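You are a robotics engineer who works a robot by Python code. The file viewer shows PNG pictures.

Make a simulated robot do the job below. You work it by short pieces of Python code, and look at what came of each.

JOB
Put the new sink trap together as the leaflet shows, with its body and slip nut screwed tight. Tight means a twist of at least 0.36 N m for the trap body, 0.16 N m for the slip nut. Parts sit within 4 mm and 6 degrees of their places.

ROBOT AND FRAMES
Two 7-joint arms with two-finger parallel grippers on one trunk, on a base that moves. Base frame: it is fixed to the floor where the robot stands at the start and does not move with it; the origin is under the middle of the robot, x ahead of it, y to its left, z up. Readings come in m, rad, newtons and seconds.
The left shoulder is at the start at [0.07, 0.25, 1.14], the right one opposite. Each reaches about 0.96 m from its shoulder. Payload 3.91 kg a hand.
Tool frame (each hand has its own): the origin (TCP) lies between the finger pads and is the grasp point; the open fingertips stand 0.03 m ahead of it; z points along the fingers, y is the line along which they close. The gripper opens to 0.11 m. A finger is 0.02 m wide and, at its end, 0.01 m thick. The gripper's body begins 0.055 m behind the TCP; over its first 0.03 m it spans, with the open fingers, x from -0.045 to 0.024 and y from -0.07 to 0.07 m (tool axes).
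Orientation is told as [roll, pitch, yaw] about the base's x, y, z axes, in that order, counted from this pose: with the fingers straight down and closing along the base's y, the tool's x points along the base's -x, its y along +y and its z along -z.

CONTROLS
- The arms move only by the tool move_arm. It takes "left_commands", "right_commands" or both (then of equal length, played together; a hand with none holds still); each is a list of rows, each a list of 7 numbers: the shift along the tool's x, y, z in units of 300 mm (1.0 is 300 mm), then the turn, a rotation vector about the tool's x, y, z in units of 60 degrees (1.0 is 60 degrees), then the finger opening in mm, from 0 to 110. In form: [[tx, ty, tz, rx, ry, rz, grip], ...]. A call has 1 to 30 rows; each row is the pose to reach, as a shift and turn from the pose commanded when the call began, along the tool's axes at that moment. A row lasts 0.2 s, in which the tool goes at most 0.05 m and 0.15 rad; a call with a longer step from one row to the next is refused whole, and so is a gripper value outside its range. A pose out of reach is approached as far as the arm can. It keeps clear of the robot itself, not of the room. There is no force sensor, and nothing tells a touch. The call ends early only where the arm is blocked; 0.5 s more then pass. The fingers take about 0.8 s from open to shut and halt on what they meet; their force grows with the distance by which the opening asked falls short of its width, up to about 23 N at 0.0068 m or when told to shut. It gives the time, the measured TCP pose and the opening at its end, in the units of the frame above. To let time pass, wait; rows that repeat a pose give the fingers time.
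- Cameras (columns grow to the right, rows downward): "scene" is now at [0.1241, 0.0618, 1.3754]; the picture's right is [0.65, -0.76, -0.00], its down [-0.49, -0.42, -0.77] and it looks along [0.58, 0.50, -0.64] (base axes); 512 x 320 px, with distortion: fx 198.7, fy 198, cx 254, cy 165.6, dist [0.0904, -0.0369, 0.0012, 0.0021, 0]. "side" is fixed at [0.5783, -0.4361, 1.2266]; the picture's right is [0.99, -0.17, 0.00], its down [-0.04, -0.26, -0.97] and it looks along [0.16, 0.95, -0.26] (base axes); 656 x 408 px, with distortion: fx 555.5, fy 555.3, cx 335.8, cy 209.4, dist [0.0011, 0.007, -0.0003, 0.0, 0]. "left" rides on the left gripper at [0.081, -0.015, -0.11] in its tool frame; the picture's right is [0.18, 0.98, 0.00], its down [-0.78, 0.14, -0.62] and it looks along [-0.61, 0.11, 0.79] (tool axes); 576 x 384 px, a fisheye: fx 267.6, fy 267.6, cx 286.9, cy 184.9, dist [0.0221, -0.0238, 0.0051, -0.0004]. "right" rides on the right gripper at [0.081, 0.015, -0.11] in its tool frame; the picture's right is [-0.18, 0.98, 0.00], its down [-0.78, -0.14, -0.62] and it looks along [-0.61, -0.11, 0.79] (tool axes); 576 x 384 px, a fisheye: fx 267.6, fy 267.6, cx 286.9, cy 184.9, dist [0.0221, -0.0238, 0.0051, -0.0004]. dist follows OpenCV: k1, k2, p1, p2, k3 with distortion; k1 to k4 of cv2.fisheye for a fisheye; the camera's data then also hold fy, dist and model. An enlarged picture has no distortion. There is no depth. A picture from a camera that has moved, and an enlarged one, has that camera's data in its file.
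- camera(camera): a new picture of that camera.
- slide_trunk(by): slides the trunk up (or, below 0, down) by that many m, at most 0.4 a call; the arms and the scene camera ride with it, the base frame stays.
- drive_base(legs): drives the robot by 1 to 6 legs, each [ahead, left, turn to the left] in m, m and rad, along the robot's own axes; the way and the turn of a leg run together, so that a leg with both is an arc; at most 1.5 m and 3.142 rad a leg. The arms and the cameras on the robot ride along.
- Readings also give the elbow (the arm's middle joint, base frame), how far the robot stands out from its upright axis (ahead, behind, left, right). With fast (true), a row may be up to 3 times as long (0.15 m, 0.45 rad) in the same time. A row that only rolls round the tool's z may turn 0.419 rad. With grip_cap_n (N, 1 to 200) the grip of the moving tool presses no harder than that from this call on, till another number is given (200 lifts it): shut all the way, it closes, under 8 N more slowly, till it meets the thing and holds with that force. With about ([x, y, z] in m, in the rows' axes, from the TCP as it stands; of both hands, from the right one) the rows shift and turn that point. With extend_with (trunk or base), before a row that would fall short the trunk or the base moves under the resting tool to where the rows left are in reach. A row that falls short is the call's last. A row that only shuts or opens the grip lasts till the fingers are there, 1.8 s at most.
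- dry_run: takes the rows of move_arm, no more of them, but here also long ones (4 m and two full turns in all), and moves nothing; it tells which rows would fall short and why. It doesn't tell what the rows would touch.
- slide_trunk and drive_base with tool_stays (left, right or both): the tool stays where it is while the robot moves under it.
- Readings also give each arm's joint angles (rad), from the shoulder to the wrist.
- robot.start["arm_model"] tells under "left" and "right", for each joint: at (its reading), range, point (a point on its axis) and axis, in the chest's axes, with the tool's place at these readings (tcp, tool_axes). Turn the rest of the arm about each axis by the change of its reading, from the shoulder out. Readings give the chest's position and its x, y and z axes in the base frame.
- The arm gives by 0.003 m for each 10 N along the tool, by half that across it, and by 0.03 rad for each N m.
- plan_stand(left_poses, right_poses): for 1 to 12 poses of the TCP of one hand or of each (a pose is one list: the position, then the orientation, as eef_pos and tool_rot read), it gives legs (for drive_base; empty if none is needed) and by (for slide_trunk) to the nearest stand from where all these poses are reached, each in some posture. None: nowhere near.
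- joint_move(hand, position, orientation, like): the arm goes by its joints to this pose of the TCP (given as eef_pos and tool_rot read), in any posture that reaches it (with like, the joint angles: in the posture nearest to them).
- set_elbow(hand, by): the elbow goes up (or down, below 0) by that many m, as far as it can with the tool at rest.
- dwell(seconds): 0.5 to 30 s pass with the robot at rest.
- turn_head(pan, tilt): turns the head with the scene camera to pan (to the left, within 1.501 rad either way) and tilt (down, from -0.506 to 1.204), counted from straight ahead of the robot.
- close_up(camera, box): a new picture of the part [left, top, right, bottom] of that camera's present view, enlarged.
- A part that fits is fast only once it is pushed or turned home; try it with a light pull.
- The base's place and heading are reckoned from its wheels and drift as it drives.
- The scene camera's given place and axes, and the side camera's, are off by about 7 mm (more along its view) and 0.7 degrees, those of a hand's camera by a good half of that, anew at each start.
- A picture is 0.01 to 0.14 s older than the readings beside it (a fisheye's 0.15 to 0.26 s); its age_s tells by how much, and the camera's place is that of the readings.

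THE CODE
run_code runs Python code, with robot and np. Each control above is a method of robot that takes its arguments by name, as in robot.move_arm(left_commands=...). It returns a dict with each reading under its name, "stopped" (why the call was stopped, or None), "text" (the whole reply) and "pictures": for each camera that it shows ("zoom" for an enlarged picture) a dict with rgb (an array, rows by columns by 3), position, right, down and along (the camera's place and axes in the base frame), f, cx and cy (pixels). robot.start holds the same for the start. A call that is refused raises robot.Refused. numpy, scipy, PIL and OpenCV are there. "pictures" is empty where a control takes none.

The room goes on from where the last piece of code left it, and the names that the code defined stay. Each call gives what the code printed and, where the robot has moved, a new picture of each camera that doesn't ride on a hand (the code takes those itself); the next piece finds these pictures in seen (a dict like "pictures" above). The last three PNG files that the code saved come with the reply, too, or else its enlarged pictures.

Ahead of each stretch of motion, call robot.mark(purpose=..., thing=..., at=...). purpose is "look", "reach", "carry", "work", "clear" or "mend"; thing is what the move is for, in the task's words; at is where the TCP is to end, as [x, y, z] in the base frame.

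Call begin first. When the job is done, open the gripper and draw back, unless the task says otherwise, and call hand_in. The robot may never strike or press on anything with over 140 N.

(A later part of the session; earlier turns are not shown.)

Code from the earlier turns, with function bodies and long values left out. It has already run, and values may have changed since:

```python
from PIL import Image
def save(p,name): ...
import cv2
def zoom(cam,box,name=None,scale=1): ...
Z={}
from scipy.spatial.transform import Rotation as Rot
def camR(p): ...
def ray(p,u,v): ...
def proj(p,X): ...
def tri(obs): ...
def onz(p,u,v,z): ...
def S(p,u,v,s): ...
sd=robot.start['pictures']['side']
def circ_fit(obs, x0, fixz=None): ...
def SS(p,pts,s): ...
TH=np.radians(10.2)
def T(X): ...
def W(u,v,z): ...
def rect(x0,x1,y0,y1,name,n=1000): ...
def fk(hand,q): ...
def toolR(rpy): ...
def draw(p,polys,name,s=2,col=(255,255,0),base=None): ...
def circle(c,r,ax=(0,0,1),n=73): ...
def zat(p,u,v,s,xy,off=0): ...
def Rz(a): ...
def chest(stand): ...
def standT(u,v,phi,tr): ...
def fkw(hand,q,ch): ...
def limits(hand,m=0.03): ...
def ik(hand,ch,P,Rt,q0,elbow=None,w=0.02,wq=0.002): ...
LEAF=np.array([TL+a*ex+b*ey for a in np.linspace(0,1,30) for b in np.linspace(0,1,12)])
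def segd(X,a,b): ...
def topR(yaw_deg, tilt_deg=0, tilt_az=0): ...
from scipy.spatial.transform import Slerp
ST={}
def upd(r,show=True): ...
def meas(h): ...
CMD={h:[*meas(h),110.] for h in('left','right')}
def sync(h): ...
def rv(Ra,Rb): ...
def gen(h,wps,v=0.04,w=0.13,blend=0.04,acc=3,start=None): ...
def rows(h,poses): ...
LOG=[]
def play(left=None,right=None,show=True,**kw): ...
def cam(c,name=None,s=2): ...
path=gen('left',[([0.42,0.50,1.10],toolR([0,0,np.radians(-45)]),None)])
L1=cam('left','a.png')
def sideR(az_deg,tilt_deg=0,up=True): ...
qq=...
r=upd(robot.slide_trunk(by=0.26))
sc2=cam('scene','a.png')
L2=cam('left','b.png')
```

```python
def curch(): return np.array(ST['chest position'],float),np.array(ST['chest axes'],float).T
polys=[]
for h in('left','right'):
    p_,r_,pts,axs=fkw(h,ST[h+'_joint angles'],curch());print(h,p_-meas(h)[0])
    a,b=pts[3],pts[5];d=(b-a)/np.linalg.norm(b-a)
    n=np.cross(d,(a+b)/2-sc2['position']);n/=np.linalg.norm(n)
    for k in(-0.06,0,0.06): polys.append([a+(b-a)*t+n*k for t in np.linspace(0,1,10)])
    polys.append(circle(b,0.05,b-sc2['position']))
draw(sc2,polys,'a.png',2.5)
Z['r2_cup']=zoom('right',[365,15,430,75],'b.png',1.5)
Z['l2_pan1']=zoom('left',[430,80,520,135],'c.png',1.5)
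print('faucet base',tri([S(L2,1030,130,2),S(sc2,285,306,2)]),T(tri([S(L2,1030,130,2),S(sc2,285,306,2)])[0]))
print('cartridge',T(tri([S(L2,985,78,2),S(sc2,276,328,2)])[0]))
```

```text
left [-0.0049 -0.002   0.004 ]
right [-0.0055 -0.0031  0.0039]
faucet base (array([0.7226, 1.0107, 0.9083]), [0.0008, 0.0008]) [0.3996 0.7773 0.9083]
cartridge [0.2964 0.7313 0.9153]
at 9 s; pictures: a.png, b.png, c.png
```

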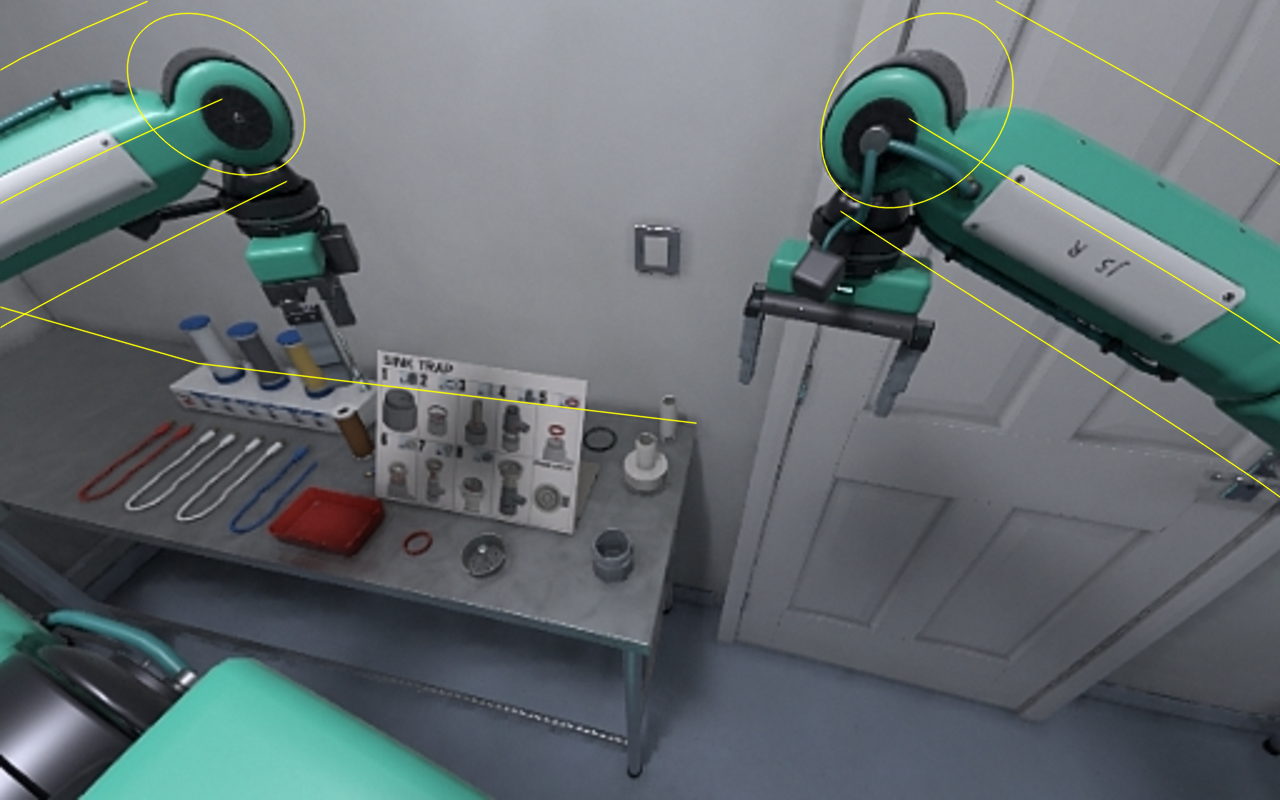

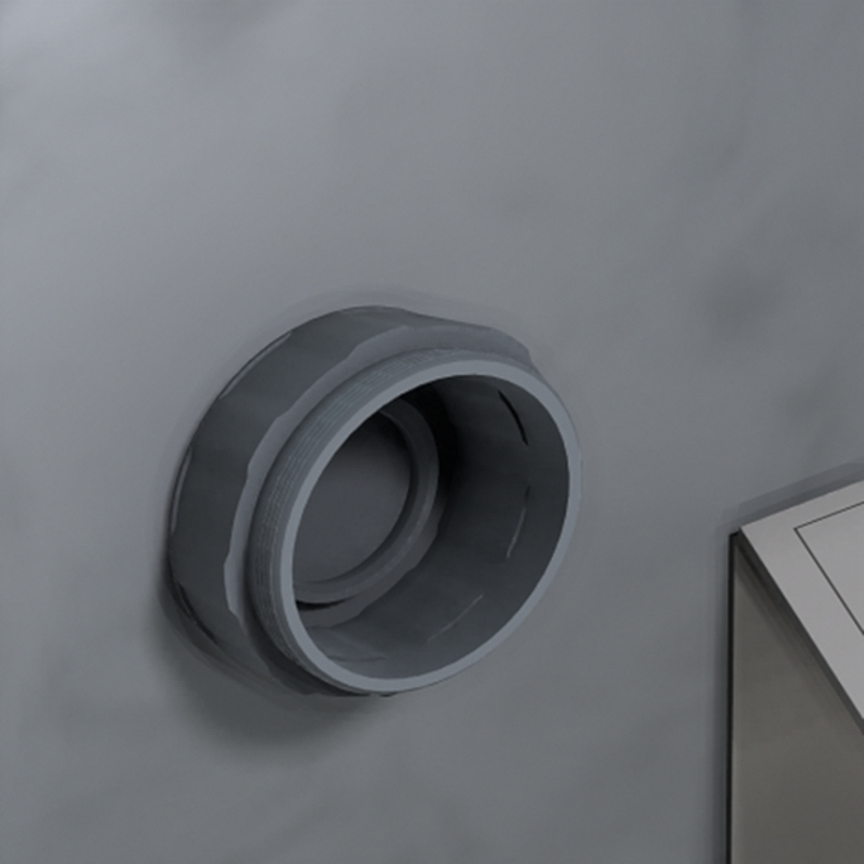

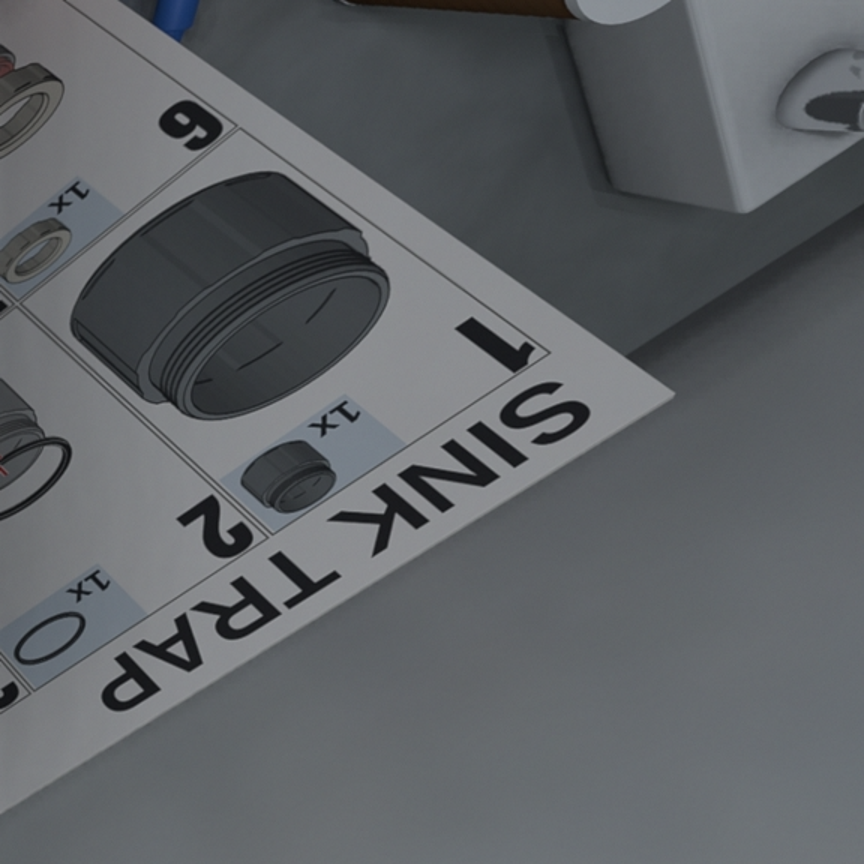

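```python
tx,ty,th_,_=standT(-0.31,0.30,-40,0)
x0,y0,h0=ST['robot x, y, heading'];dth=th_-h0
d=Rz(-(h0+dth/2))[:2,:2]@np.array([tx-x0,ty-y0])/np.sinc(dth/2/np.pi)
print(tx,ty,th_,d,dth)
robot.mark(purpose='reach',thing='O-ring',at=[float(x) for x in W(.434,.209,.853)])
r=upd(robot.drive_base(legs=[[float(d[0]),float(d[1]),float(dth)]]));print(r['text'])
for h in CMD: sync(h)
sc3=cam('scene','a.png');L3=cam('left','b.png');R3=cam('right','c.png')
```

```text
0.10877393943366007 0.4153624128917017 -0.5201081170943102 [-0.0014  0.4339] -0.5261081170943102
left [0.7306 0.633  1.3597] T [0.3405 0.4041 1.3597] [ 0.001  0.    -1.32 ] g 0.1101 q [-0.03  1.69  0.37  2.    1.83 -1.82 -0.3 ] elbT [0.188 0.73  1.453]
right [0.5938 0.1741 1.3647] T [ 0.1246 -0.0233  1.3647] [-0.001  0.003 -0.534] g 0.1101 q [ 1.62  0.18 -1.21  1.6  -1.51  1.94 -1.71] elbT [-0.153 -0.233  1.426]
clock: 12.4
left_eef_pos: [0.7306, 0.633, 1.3597]
left_tool_rot: [0.001, 0.0, -1.32]
left_grip_width: 0.1101
left_joint angles: [-0.03, 1.693, 0.372, 1.997, 1.826, -1.824, -0.3]
left_elbow: [0.5223, 0.9268, 1.4534]
right_eef_pos: [0.5938, 0.1741, 1.3647]
right_tool_rot: [-0.001, 0.003, -0.534]
right_grip_width: 0.1101
right_joint angles: [1.62, 0.185, -1.213, 1.595, -1.511, 1.936, -1.712]
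right_elbow: [0.3572, -0.0811, 1.4264]
trunk travel left (down, up): [-0.833, 0.107]
robot x, y, heading: [0.1145, 0.4191, -0.536]
stands out: [0.584, 0.29, 0.724, 0.375]
chest position: [0.1189, 0.419, 1.3976]
chest axes: [[0.8597, -0.5108, -0.0033], [0.5108, 0.8597, -0.0022], [0.004, 0.0002, 1.0]]
head pan, tilt: [0.421, 0.721]
at 12 s; pictures: scene, side, a.png, b.png, c.png
```

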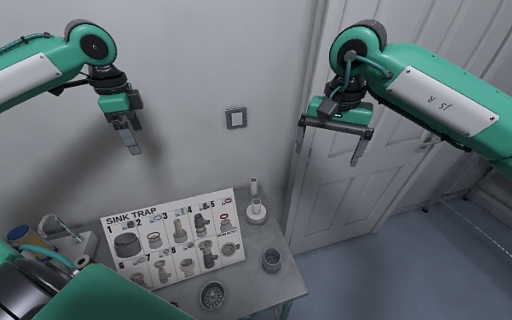

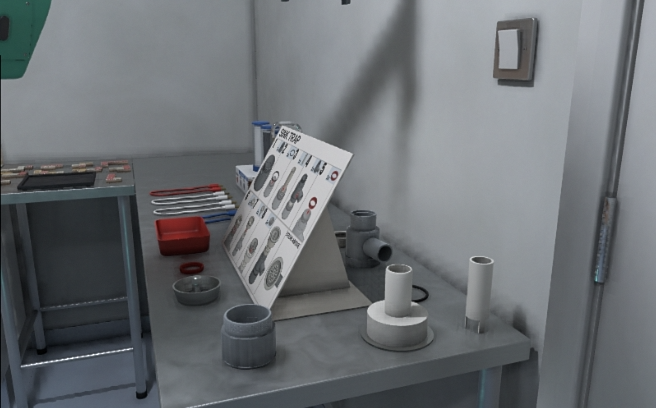

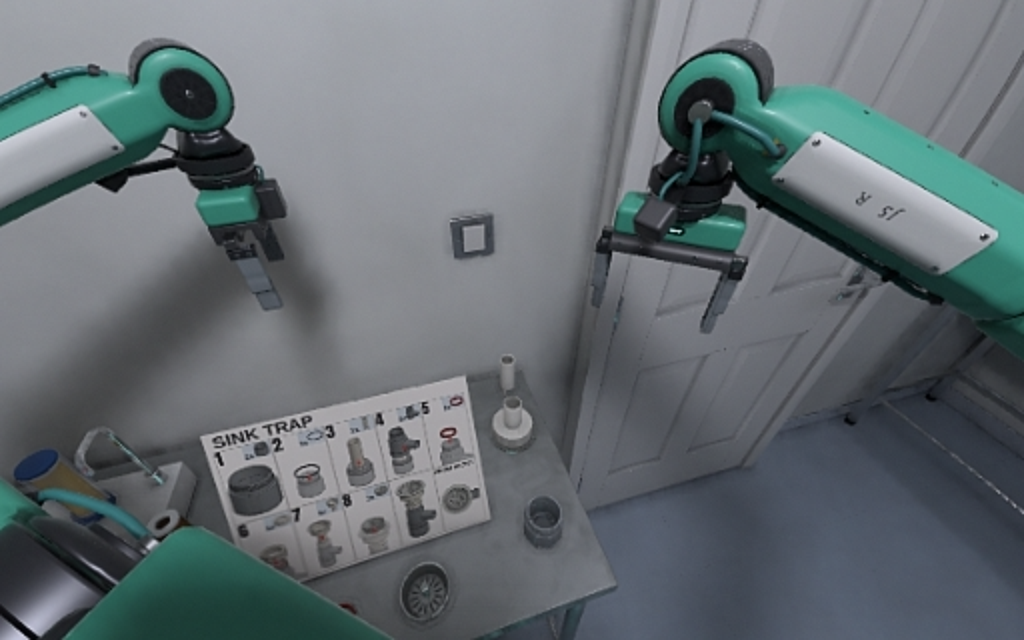

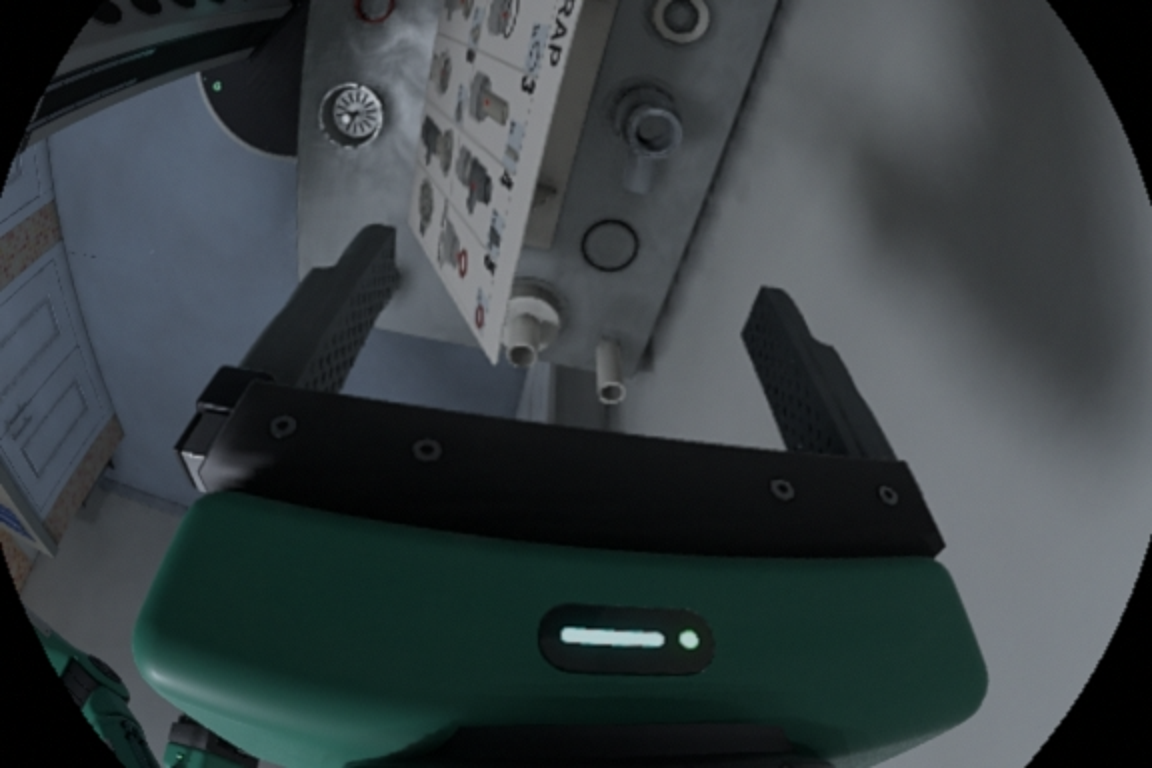

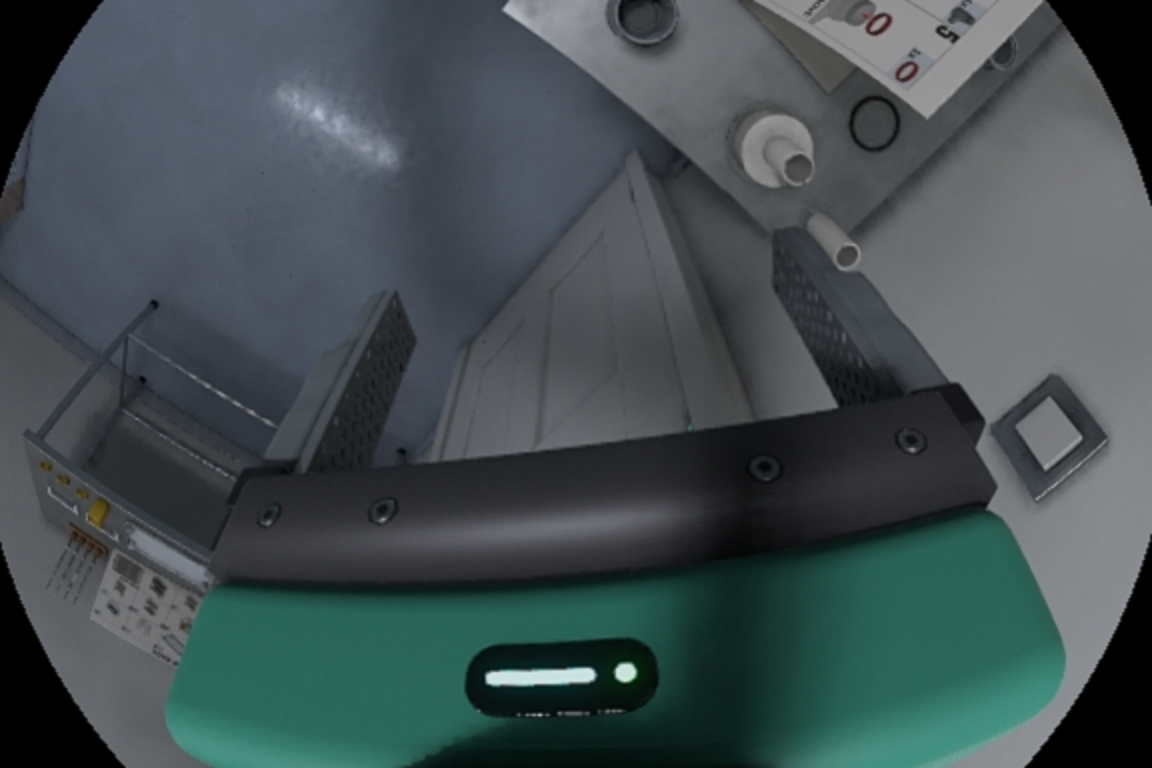

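```python
def zoomat(c,full,X,half,name=None,scale=1.5):
    uv=proj(full,X)[0];H,Wd=full['rgb'].shape[:2]
    hw,hh=(half,half) if c in('left','right') else (half*1.6,half)
    u=np.clip(uv[0],hw,Wd-hw);v=np.clip(uv[1],hh,H-hh)
    p=zoom(c,[int(round(u-hw)),int(round(v-hh)),int(round(u+hw)),int(round(v+hh))],name,scale)
    p['cam']=c;p['epoch']=EPOCH
    if c in('left','right'): p['tool']=meas(c)
    return p
EPOCH=1
def montage(ps,name,cols=3,size=420):
    ims=[]
    for p in ps:
        im=p if isinstance(p,np.ndarray) else p['rgb']
        s=size/max(im.shape[:2]);im=cv2.resize(im,None,fx=s,fy=s,interpolation=cv2.INTER_AREA if s<1 else cv2.INTER_CUBIC)
        c=np.zeros((size,size,3),'uint8');c[:im.shape[0],:im.shape[1]]=im[:size,:size];ims.append(c)
    while len(ims)%cols: ims.append(np.zeros((size,size,3),'uint8'))
    Image.fromarray(np.vstack([np.hstack(ims[i:i+cols]) for i in range(0,len(ims),cols)])).save(name)
OBJ=dict(cup=[.5772,.2814,.887],drain=[.802,.3147,.926],tube=[.9317,.3138,.932],ring=[.859,.4548,.824],body=[.8155,.6257,.9275],nut=list(W(.423,.508,.844)),strainer=[.4913,.499,.848],washer=[.468,.634,.83])
OBJ={k:np.array(v) for k,v in OBJ.items()}
V1={}
for k in('nut','body','ring','tube','drain','strainer'): V1['left',k]=zoomat('left',L3,OBJ[k],35)
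for k in('cup','drain','ring','tube'): V1['right',k]=zoomat('right',R3,OBJ[k],35)
for k in('cup','drain','tube','strainer'): V1['scene',k]=zoomat('scene',sc3,OBJ[k],27)
for k in('cup','drain','tube','strainer','body','washer'): V1['side',k]=zoomat('side',sd,OBJ[k],36)
def over(p,k):
    return draw(p,[circle(OBJ[k],RAD[k])],None,1)
RAD=dict(cup=.0325,drain=.018,tube=.0165,ring=.037,body=.0268,nut=.029,strainer=.039,washer=.022)
montage([over(p,k) for (c,k),p in V1.items() if c=='left'],'a.png')
montage([over(p,k) for (c,k),p in V1.items() if c in('right','scene')],'b.png',4,380)
print({k:(p['f'],p['rgb'].shape) for k,p in V1.items()})
```

```text
{('left', 'nut'): (1441.2, (576, 576, 3)), ('left', 'body'): (1710.3, (576, 576, 3)), ('left', 'ring'): (2044.7, (576, 576, 3)), ('left', 'tube'): (2148.7, (576, 576, 3)), ('left', 'drain'): (2148.7, (576, 576, 3)), ('left', 'strainer'): (1387.1, (576, 576, 3)), ('right', 'cup'): (1482.8, (576, 576, 3)), ('right', 'drain'): (1534.8, (576, 576, 3)), ('right', 'ring'): (1170.1, (576, 576, 3)), ('right', 'tube'): (1511.3, (576, 576, 3)), ('scene', 'cup'): (1202.0, (320, 512, 3)), ('scene', 'drain'): (1185.3, (320, 512, 3)), ('scene', 'tube'): (1177.8, (320, 512, 3)), ('scene', 'strainer'): (1217.8, (320, 512, 3)), ('side', 'cup'): (3142.0, (412, 656, 3)), ('side', 'drain'): (3139.8, (412, 656, 3)), ('side', 'tube'): (3171.2, (412, 656, 3)), ('side', 'strainer'): (3171.2, (412, 656, 3)), ('side', 'body'): (3142.0, (412, 656, 3)), ('side', 'washer'): (3171.2, (412, 656, 3))}
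at 12 s; pictures: a.png, b.png
```

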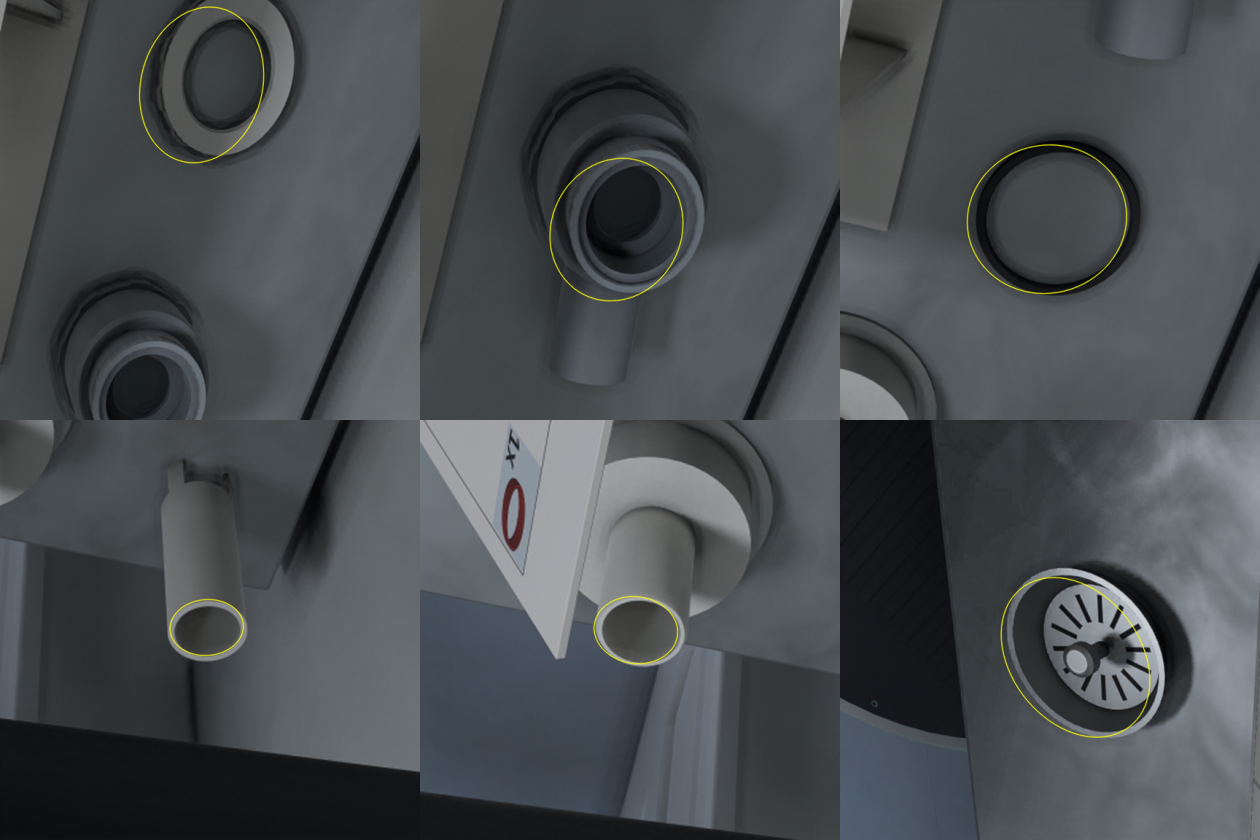

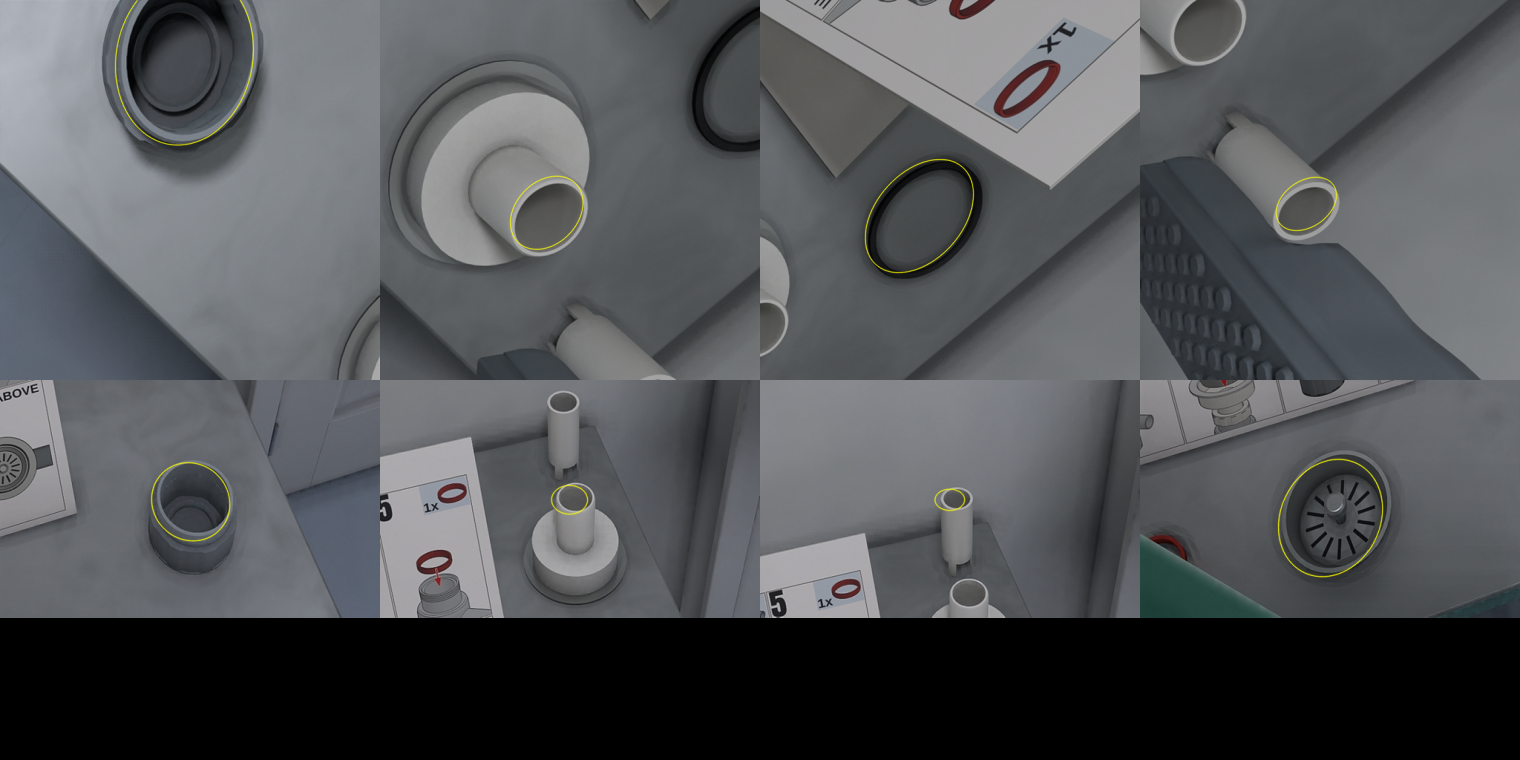

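```python
FT={}
ims=[]
for h,full in(('left',L3),('right',R3)):
    P,R=meas(h)
    for sg in(-1,1):
        p=zoomat(h,full,P+R@np.array([0,sg*0.055,0.015]),48);FT[h,sg]=p
        polys=[[P+R@np.array(x) for x in [(-.01,sg*.055,-.02),(-.01,sg*.055,.03),(.01,sg*.055,.03),(.01,sg*.055,-.02)]],[P+R@np.array(x) for x in [(.01,sg*.055,.03),(.01,sg*.065,.03),(.01,sg*.065,.0)]]]
        im=draw({**p,'rgb':np.clip(p['rgb']*1.8,0,255).astype('uint8')},polys,None,1);ims.append(im)
montage(ims,'a.png',2,576)
ch=curch()
def showpath(h,q0,q1,n=9):
    for t in np.linspace(0,1,n):
        q=np.array(q0)*(1-t)+np.array(q1)*t;p,R,pts,_=fkw(h,q,ch)
        print(round(t,2),'tcp',T(p).round(3),'wr',T(pts[5]).round(3),'el',T(pts[3]).round(3),'dF %.3f'%segd(LEAF,pts[3],pts[5]),'dH %.3f'%segd(LEAF,pts[5],p+R[:,2]*0.03))
Pring=OBJ['ring']+[0.003,0,0]
for z in(1.15,1.0,0.853):
    qg,e=ik('left',ch,np.r_[Pring[:2],z],topR(-90),[1.4,0.55,-2.5,1.0,2.1,-0.6,-0.6],elbow=Pring+[0,0,1.0]);print(z,qg.round(2),e)
    if z==1.15: qpre=qg
showpath('left',ST['left_joint angles'],qpre)
```

```text
1.15 [ 2.08  0.82 -2.54  1.54  1.98 -1.04 -0.42] 0.00019097071500585817
1.0 [ 1.77  0.74 -2.54  1.41  1.95 -0.8  -0.42] 0.00012291041584451562
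0.853 [ 1.44  0.59 -2.54  1.1   2.09 -0.62 -0.56] 0.00015312600675314143
0.0 tcp [0.336 0.406 1.362] wr [0.336 0.406 1.552] el [0.188 0.732 1.453] dF 0.403 dH 0.247
0.12 tcp [0.349 0.399 1.304] wr [0.372 0.425 1.491] el [0.189 0.736 1.407] dF 0.355 dH 0.191
0.25 tcp [0.352 0.365 1.247] wr [0.397 0.411 1.426] el [0.202 0.721 1.367] dF 0.303 dH 0.137
0.38 tcp [0.346 0.312 1.2  ] wr [0.409 0.369 1.37 ] el [0.225 0.689 1.339] dF 0.263 dH 0.090
0.5 tcp [0.336 0.253 1.163] wr [0.41  0.311 1.328] el [0.253 0.647 1.332] dF 0.244 dH 0.053
0.62 tcp [0.328 0.204 1.137] wr [0.404 0.253 1.304] el [0.28  0.599 1.349] dF 0.235 dH 0.026
0.75 tcp [0.336 0.175 1.12 ] wr [0.4   0.21  1.296] el [0.299 0.554 1.389] dF 0.226 dH 0.016
0.88 tcp [0.371 0.174 1.12 ] wr [0.411 0.192 1.305] el [0.304 0.517 1.448] dF 0.239 dH 0.047
1.0 tcp [0.438 0.205 1.15 ] wr [0.438 0.205 1.34 ] el [0.291 0.494 1.52 ] dF 0.282 dH 0.125
at 12 s; pictures: a.png
```

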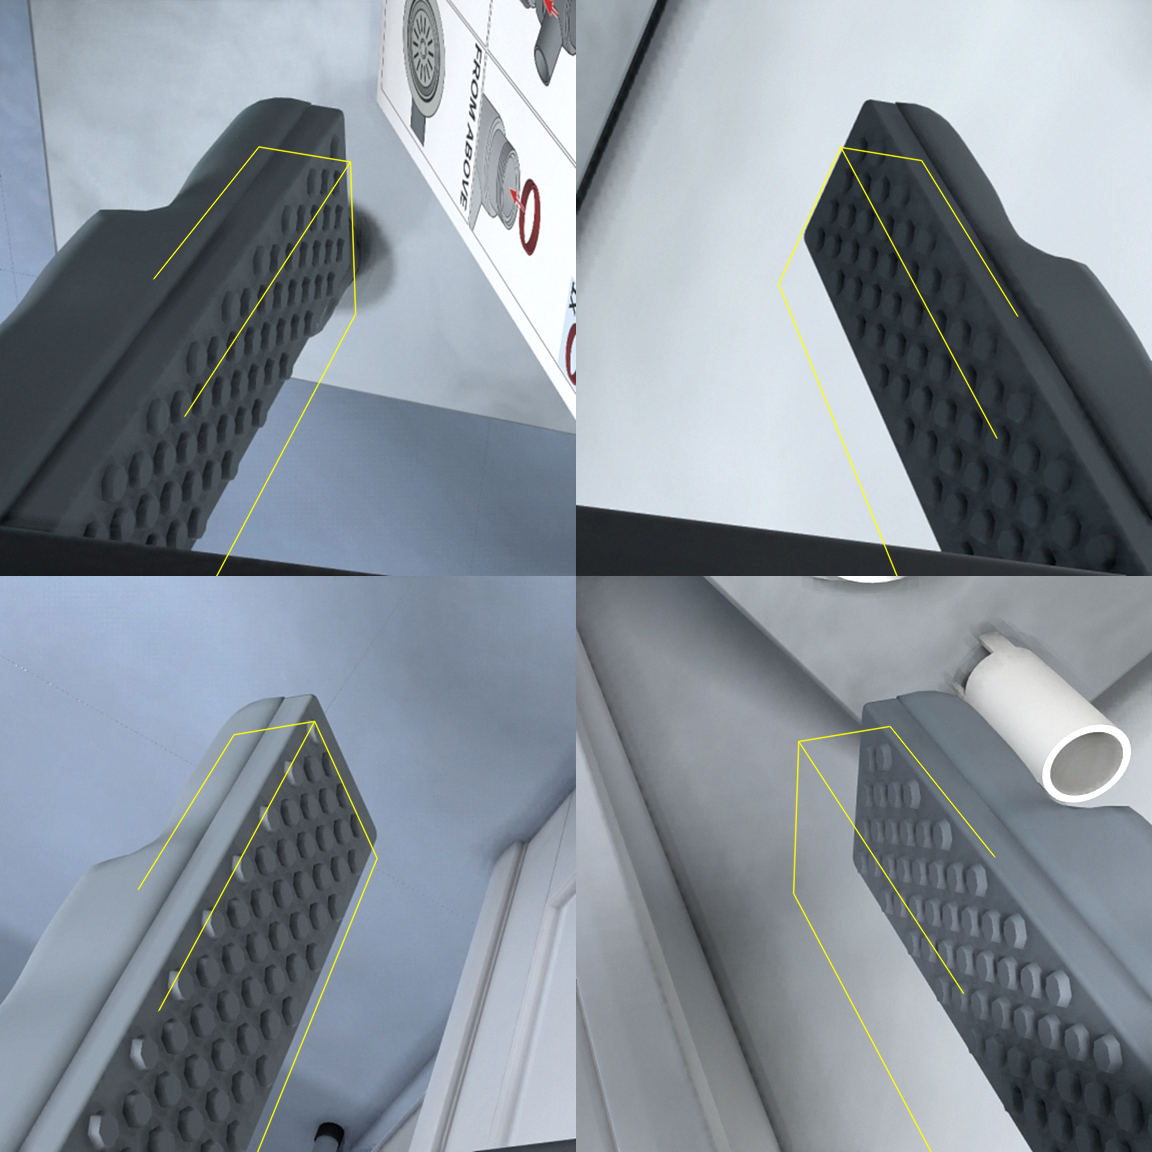

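```python
for z in(1.22,1.26):
    qg,e=ik('left',ch,np.r_[Pring[:2],z],topR(-90),[1.9,0.8,-2.3,1.4,2.0,-1.0,-0.5],elbow=Pring+[0,0,1.0],w=0.004,wq=0.004);print(z,qg.round(2),e)
    showpath('left',ST['left_joint angles'],qg)
print('right')
Ppre=W(0.02,0.086,0.90)
for q0 in([0.2,0.3,-1.2,1.5,-1.3,-0.4,-1.4],[0.2,0.3,-0.5,1.5,1.0,0.6,2.2],[0.0,0.3,0,1.5,0,0.0,-3.0],[0.3,0.4,-1.0,1.6,-2.0,0.6,-0.5]):
    q,e=ik('right',ch,Ppre,sideR(0,12),q0);q2,e2=ik('right',ch,W(.106,.086,.855),sideR(0,12),q);print(q.round(2),round(e,4),q2.round(2),T(fkw('right',q2,ch)[2][3]))
```

```text
1.22 [ 2.15  0.87 -2.42  1.55  1.96 -1.22 -0.41] 3.2778528942038996e-05
0.0 tcp [0.336 0.406 1.362] wr [0.336 0.406 1.552] el [0.188 0.732 1.453] dF 0.403 dH 0.247
0.12 tcp [0.349 0.403 1.313] wr [0.37  0.426 1.501] el [0.188 0.736 1.411] dF 0.360 dH 0.200
0.25 tcp [0.355 0.374 1.266] wr [0.395 0.416 1.447] el [0.201 0.723 1.373] dF 0.314 dH 0.156
0.38 tcp [0.354 0.325 1.228] wr [0.41  0.378 1.401] el [0.223 0.694 1.348] dF 0.278 dH 0.119
0.5 tcp [0.349 0.269 1.2  ] wr [0.415 0.323 1.37 ] el [0.25  0.654 1.343] dF 0.262 dH 0.091
0.62 tcp [0.346 0.22  1.184] wr [0.414 0.267 1.355] el [0.276 0.611 1.361] dF 0.273 dH 0.074
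0.75 tcp [0.354 0.188 1.178] wr [0.412 0.221 1.356] el [0.294 0.57  1.402] dF 0.287 dH 0.070
0.88 tcp [0.384 0.182 1.187] wr [0.419 0.199 1.373] el [0.298 0.538 1.461] dF 0.305 dH 0.094
1.0 tcp [0.438 0.205 1.22 ] wr [0.438 0.205 1.41 ] el [0.283 0.519 1.531] dF 0.346 dH 0.159
1.26 [ 2.21  0.88 -2.4   1.54  1.99 -1.29 -0.42] 3.335899697162498e-05
0.0 tcp [0.336 0.406 1.362] wr [0.336 0.406 1.552] el [0.188 0.732 1.453] dF 0.403 dH 0.247
0.12 tcp [0.349 0.404 1.317] wr [0.369 0.427 1.504] el [0.188 0.737 1.411] dF 0.361 dH 0.204
0.25 tcp [0.355 0.375 1.274] wr [0.395 0.418 1.455] el [0.201 0.723 1.374] dF 0.317 dH 0.163
0.38 tcp [0.355 0.327 1.239] wr [0.411 0.38  1.413] el [0.224 0.693 1.35 ] dF 0.282 dH 0.130
0.5 tcp [0.351 0.272 1.217] wr [0.418 0.325 1.387] el [0.251 0.654 1.347] dF 0.268 dH 0.108
0.62 tcp [0.35  0.222 1.206] wr [0.417 0.268 1.378] el [0.277 0.61  1.368] dF 0.282 dH 0.097
0.75 tcp [0.359 0.19  1.206] wr [0.416 0.222 1.385] el [0.293 0.571 1.411] dF 0.314 dH 0.098
0.88 tcp [0.388 0.182 1.221] wr [0.422 0.199 1.407] el [0.295 0.541 1.472] dF 0.339 dH 0.124
1.0 tcp [0.438 0.205 1.26 ] wr [0.438 0.205 1.45 ] el [0.277 0.525 1.544] dF 0.384 dH 0.188
right
[ 0.11  0.45 -1.24  1.76 -1.25 -0.49 -1.53] 0.0 [ 0.22  0.26 -1.24  1.44 -1.39 -0.43 -1.34] [-0.3991 -0.0564  1.0176]
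[-0.33  0.13 -0.62  1.76  0.85 -0.09  2.19] 0.0 [-0.09  0.05 -0.73  1.44  0.89  0.03  2.24] [-0.4355  0.0763  0.9982]
[-0.28  0.19 -0.7   1.76 -0.21 -0.06 -2.97] 0.0 [-0.11  0.03 -0.7   1.44 -0.22  0.02 -2.97] [-0.4355  0.0864  0.9985]
[-0.32  0.14 -0.63  1.76 -2.41  0.08 -0.82] 0.0 [-0.09  0.05 -0.73  1.44 -2.38 -0.03 -0.78] [-0.4355  0.078   0.9982]
at 12 s; pictures: none, as the robot has not moved
```

```python
AZ=12;Rh=sideR(AZ,12);cupc=np.r_[OBJ['cup'][:2]+[0.003,0.0],0.854]
Ppre=cupc-Rh[:,2]*0.10+[0,0,0.03]
qr,e=ik('right',ch,Ppre,Rh,[0.2,0.4,-1.2,1.6,-1.3,-0.5,-1.4]);print(qr.round(2),e,T(Ppre))
showpath('right',ST['right_joint angles'],qr,11)
print(ik('right',ch,cupc-Rh[:,2]*0.02,Rh,qr)[0].round(2))
```

```text
[ 0.25  0.52 -1.28  1.74 -1.3  -0.27 -1.38] 4.8731168960281396e-06 [0.0346 0.0643 0.9048]
0.0 tcp [ 0.122 -0.022  1.368] wr [ 0.122 -0.022  1.558] el [-0.152 -0.233  1.425] dF 0.551 dH 0.380
0.1 tcp [ 0.139 -0.002  1.305] wr [ 0.129 -0.046  1.49 ] el [-0.162 -0.242  1.37 ] dF 0.502 dH 0.316
0.2 tcp [0.151 0.021 1.251] wr [ 0.129 -0.064  1.419] el [-0.178 -0.245  1.317] dF 0.457 dH 0.262
0.3 tcp [0.158 0.042 1.203] wr [ 0.12  -0.075  1.348] el [-0.2   -0.244  1.267] dF 0.419 dH 0.219
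0.4 tcp [0.161 0.059 1.16 ] wr [ 0.103 -0.079  1.276] el [-0.227 -0.238  1.219] dF 0.390 dH 0.187
0.5 tcp [0.159 0.071 1.119] wr [ 0.078 -0.077  1.207] el [-0.259 -0.227  1.177] dF 0.374 dH 0.163
0.6 tcp [0.152 0.077 1.079] wr [ 0.046 -0.067  1.142] el [-0.295 -0.213  1.139] dF 0.364 dH 0.148
0.7 tcp [0.138 0.078 1.038] wr [ 0.006 -0.052  1.081] el [-0.334 -0.196  1.108] dF 0.356 dH 0.140
0.8 tcp [0.115 0.075 0.995] wr [-0.04  -0.03   1.027] el [-0.376 -0.176  1.083] dF 0.353 dH 0.141
0.9 tcp [0.081 0.07  0.95 ] wr [-0.091 -0.004  0.981] el [-0.419 -0.155  1.065] dF 0.357 dH 0.151
1.0 tcp [0.035 0.064 0.905] wr [-0.147  0.026  0.944] el [-0.464 -0.132  1.055] dF 0.374 dH 0.170
[ 0.37  0.33 -1.37  1.43 -1.55 -0.3  -1.05]
at 12 s; pictures: none, as the robot has not moved
```

```python
def rpy(R): return [float(x) for x in Rot.from_matrix(R@np.diag([-1.,1,-1])).as_euler('xyz')]
def fl(x): return [float(a) for a in x]
def jmove(h,P,R,like):
    r=upd(robot.joint_move(hand=h,position=fl(P),orientation=rpy(R),like=fl(like)))
    CMD[h][0],CMD[h][1]=np.array(P,float),R
    extra=[l for l in r['text'].split('\n') if not any(l.startswith(k) for k in ST)]
    print(extra,h,'meas-cmd mm',((meas(h)[0]-CMD[h][0])*1000).round(1),'rot(tool)',rv(CMD[h][1],meas(h)[1]).round(4));return r
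robot.mark(purpose='reach',thing='trap cup',at=fl(cupc-Rh[:,2]*0.02))
jmove('right',Ppre,Rh,qr)
robot.mark(purpose='reach',thing='O-ring',at=fl(np.r_[Pring[:2],0.853]))
jmove('left',np.r_[Pring[:2],1.22],topR(-90),[2.15,0.87,-2.42,1.55,1.96,-1.22,-0.41])
L4=cam('left','a.png');R4=cam('right','b.png');sc4=cam('scene');sd4=cam('side')
```

```text
left [0.7303 0.6326 1.3597] T [0.3402 0.4037 1.3597] [ 0.003 -0.001 -1.322] g 0.1101 q [-0.04  1.7   0.37  1.99  1.83 -1.82 -0.3 ] elbT [0.187 0.73  1.456]
right [0.4894 0.2442 0.9042] T [0.0343 0.0641 0.9042] [ 0.015  1.361 -2.736] g 0.1101 q [ 0.24  0.52 -1.27  1.74 -1.3  -0.26 -1.4 ] elbT [-0.468 -0.129  1.054]
[] right meas-cmd mm [-0.2 -0.2 -0.6] rot(tool) [ 0.0027 -0.0003 -0.0038]
left [0.8626 0.4552 1.2196] T [0.439  0.2057 1.2196] [-0.002  0.002 -1.396] g 0.1101 q [ 2.1   0.92 -2.32  1.56  1.9  -1.28 -0.38] elbT [0.282 0.53  1.517]
right [0.4896 0.2445 0.904 ] T [0.0346 0.0644 0.904 ] [ 0.015  1.361 -2.736] g 0.1101 q [ 0.24  0.52 -1.27  1.75 -1.28 -0.26 -1.41] elbT [-0.465 -0.129  1.053]
[] left meas-cmd mm [ 0.6  0.4 -0.4] rot(tool) [0.002  0.002  0.0032]
at 23 s; pictures: scene, side, a.png, b.png
```

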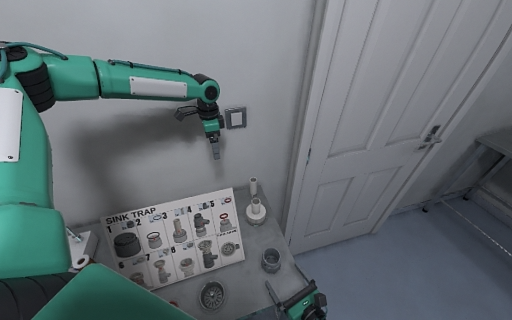

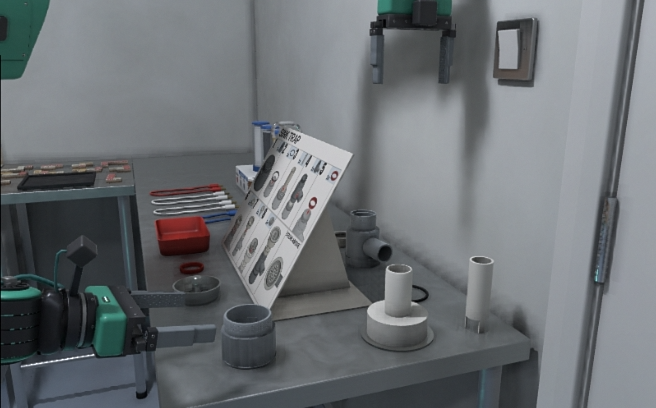

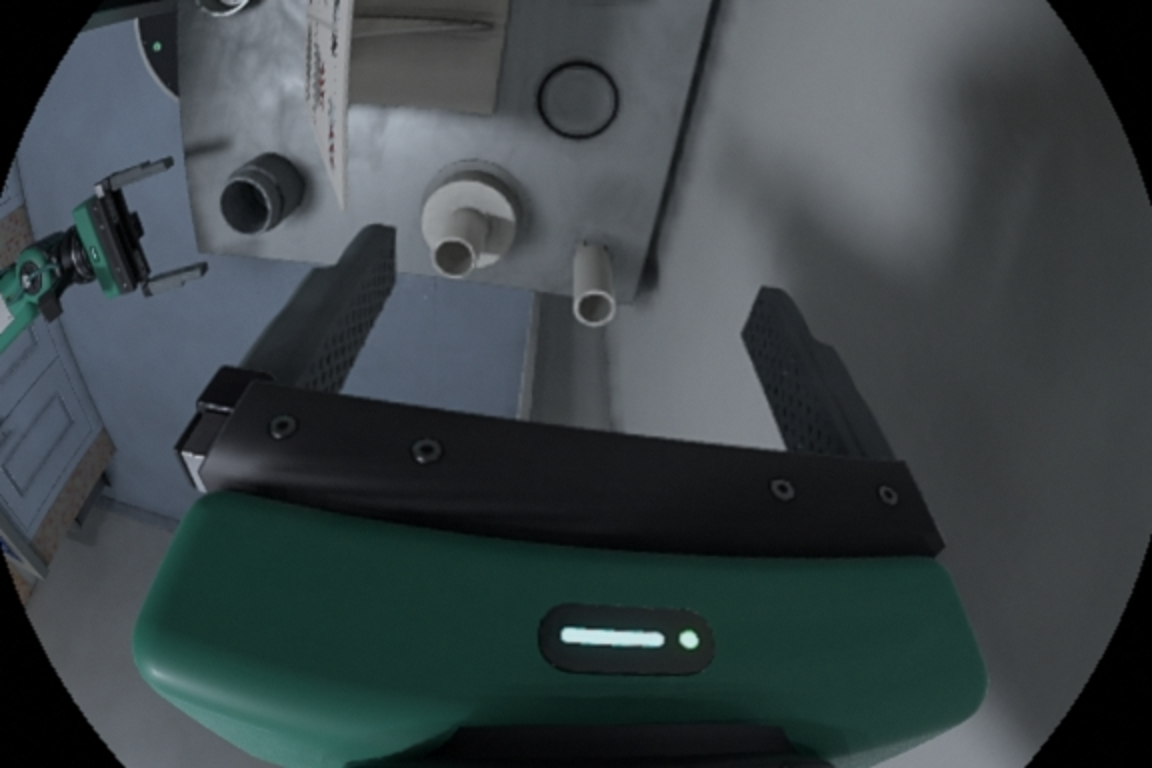

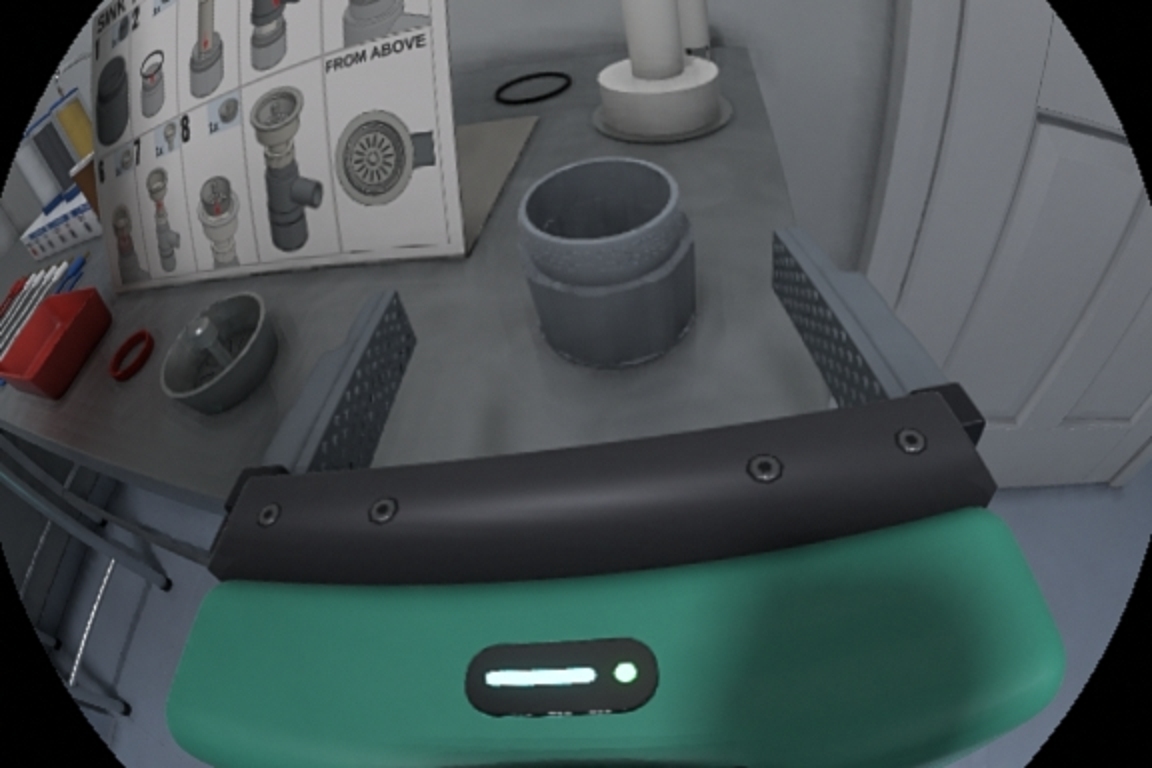

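```python
from scipy.ndimage import map_coordinates, gaussian_filter
V2={}
for k in('ring','tube','drain','cup'): V2['left',k]=zoomat('left',L4,OBJ[k],36)
V2['right','cup']=zoomat('right',R4,OBJ['cup']-[0,0,.02],70);V2['right','strainer']=zoomat('right',R4,OBJ['strainer'],45);V2['right','ring']=zoomat('right',R4,OBJ['ring'],35)
V2['side','lh']=zoomat('side',sd4,meas('left')[0]-[0,0,.0],45);V2['side','rh']=zoomat('side',sd4,meas('right')[0],50)
V2['scene','lh']=zoomat('scene',sc4,meas('left')[0],27);V2['scene','rh']=zoomat('scene',sc4,meas('right')[0],32)
POSE4={h:meas(h) for h in('left','right')}
def edgefit(p,c,r,pol=1,search=30,ax=(0,0,1),chan=None,arc=None,win=4,sig=1.0,scales=(0.94,0.97,1,1.03,1.06)):
    # pol=+1: brighter outside; -1: darker outside; 0: dark ridge
    g=p['rgb'].astype(float);g=g.mean(2) if chan is None else chan(g)
    g=gaussian_filter(np.log(np.maximum(g,0)+20),sig)
    C=circle(c,r,ax,121)[:-1];uv=proj(p,C)
    if arc is not None: keep=arc(C-np.array(c))
    else: keep=np.ones(len(C),bool)
    def normals(uv):
        t=np.roll(uv,-1,0)-np.roll(uv,1,0);n=np.c_[t[:,1],-t[:,0]];n/=np.linalg.norm(n,axis=1)[:,None]
        return n*np.sign(np.sum(n*(uv-uv.mean(0))))
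    n=normals(uv)
    def I(q): return map_coordinates(g,[q[...,1],q[...,0]],order=1,mode='nearest')
    def resp(q,n): return pol*(I(q+1.2*n)-I(q-1.2*n)) if pol else (I(q+6*n)+I(q-6*n))/2-I(q)
    best=(-9,None)
    sh=np.array([(a,b) for a in np.arange(-search,search+1,1.5) for b in np.arange(-search,search+1,1.5)])
    for s in scales:
        u2=uv.mean(0)+(uv-uv.mean(0))*s
        sc_=np.clip(resp(u2[None,keep]+sh[:,None],n[None,keep]),-0.1,0.12).mean(1);i=sc_.argmax()
        if sc_[i]>best[0]: best=(sc_[i],u2+sh[i])
    uv=best[1];ds=np.arange(-win,win+.01,0.2)
    Rr=resp(uv[:,None]+ds[None,:,None]*n[:,None],n[:,None]);i=Rr.argmax(1)
    pts=uv+ds[i][:,None]*n;H,Wd=g.shape
    ok=keep&(Rr.max(1)>0.035)&(i>0)&(i<len(ds)-1)&(pts[:,0]>3)&(pts[:,1]>3)&(pts[:,0]<Wd-4)&(pts[:,1]<H-4)
    return pts[ok]
def dots(p,pts,gain=1.3,crop=True):
    im=np.clip(p['rgb']*gain,0,255).astype('uint8').copy()
    for q in pts: cv2.circle(im,(int(round(q[0])),int(round(q[1]))),1,(255,255,0),-1)
    if crop and len(pts):
        c=pts.mean(0);h=int(np.ptp(pts,axis=0).max()*0.75+10);x0,y0=max(0,int(c[0]-h)),max(0,int(c[1]-h));im=im[y0:y0+2*h,x0:x0+2*h]
    return im
FEAT=dict(cup=(.0295,1),tube=(.0148,1),drain=(.0168,1),ring=(.0365,0),strainer=(.0375,1),body=(.023,1),nut=(.020,1))
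EO=[];ims=[]
for VV in(V1,V2):
    for (c,k),p in VV.items():
        if k not in FEAT or (c=='side' and k=='ring'): continue
        pts=edgefit(p,OBJ[k],*FEAT[k],search=45 if k in('nut','body','cup') else 30);EO.append([p,k,pts])
        im=dots(p,pts);im=cv2.resize(im,(240,int(240*im.shape[0]/im.shape[1])));cv2.putText(im,f'{len(EO)-1}{c}-{k}',(2,14),0,0.5,(255,0,0));ims.append(im)
montage(ims,'a.png',6,240)
ims=[]
for key,h in((('side','lh'),'left'),(('side','rh'),'right'),(('scene','lh'),'left'),(('scene','rh'),'right')):
    P,R=POSE4[h];polys=[[P+R@np.array(x) for x in [(-.01,sg*.055,-.02),(-.01,sg*.055,.03),(.01,sg*.055,.03),(.01,sg*.055,-.02)]] for sg in(-1,1)]
    ims.append(draw(V2[key],polys,None,1))
Image.fromarray(np.vstack(ims[:2])).resize((984,1236)).save('b.png');Image.fromarray(np.vstack(ims[2:])).resize((1024,1280)).save('c.png')
```

```text
at 23 s; pictures: a.png, b.png, c.png
```

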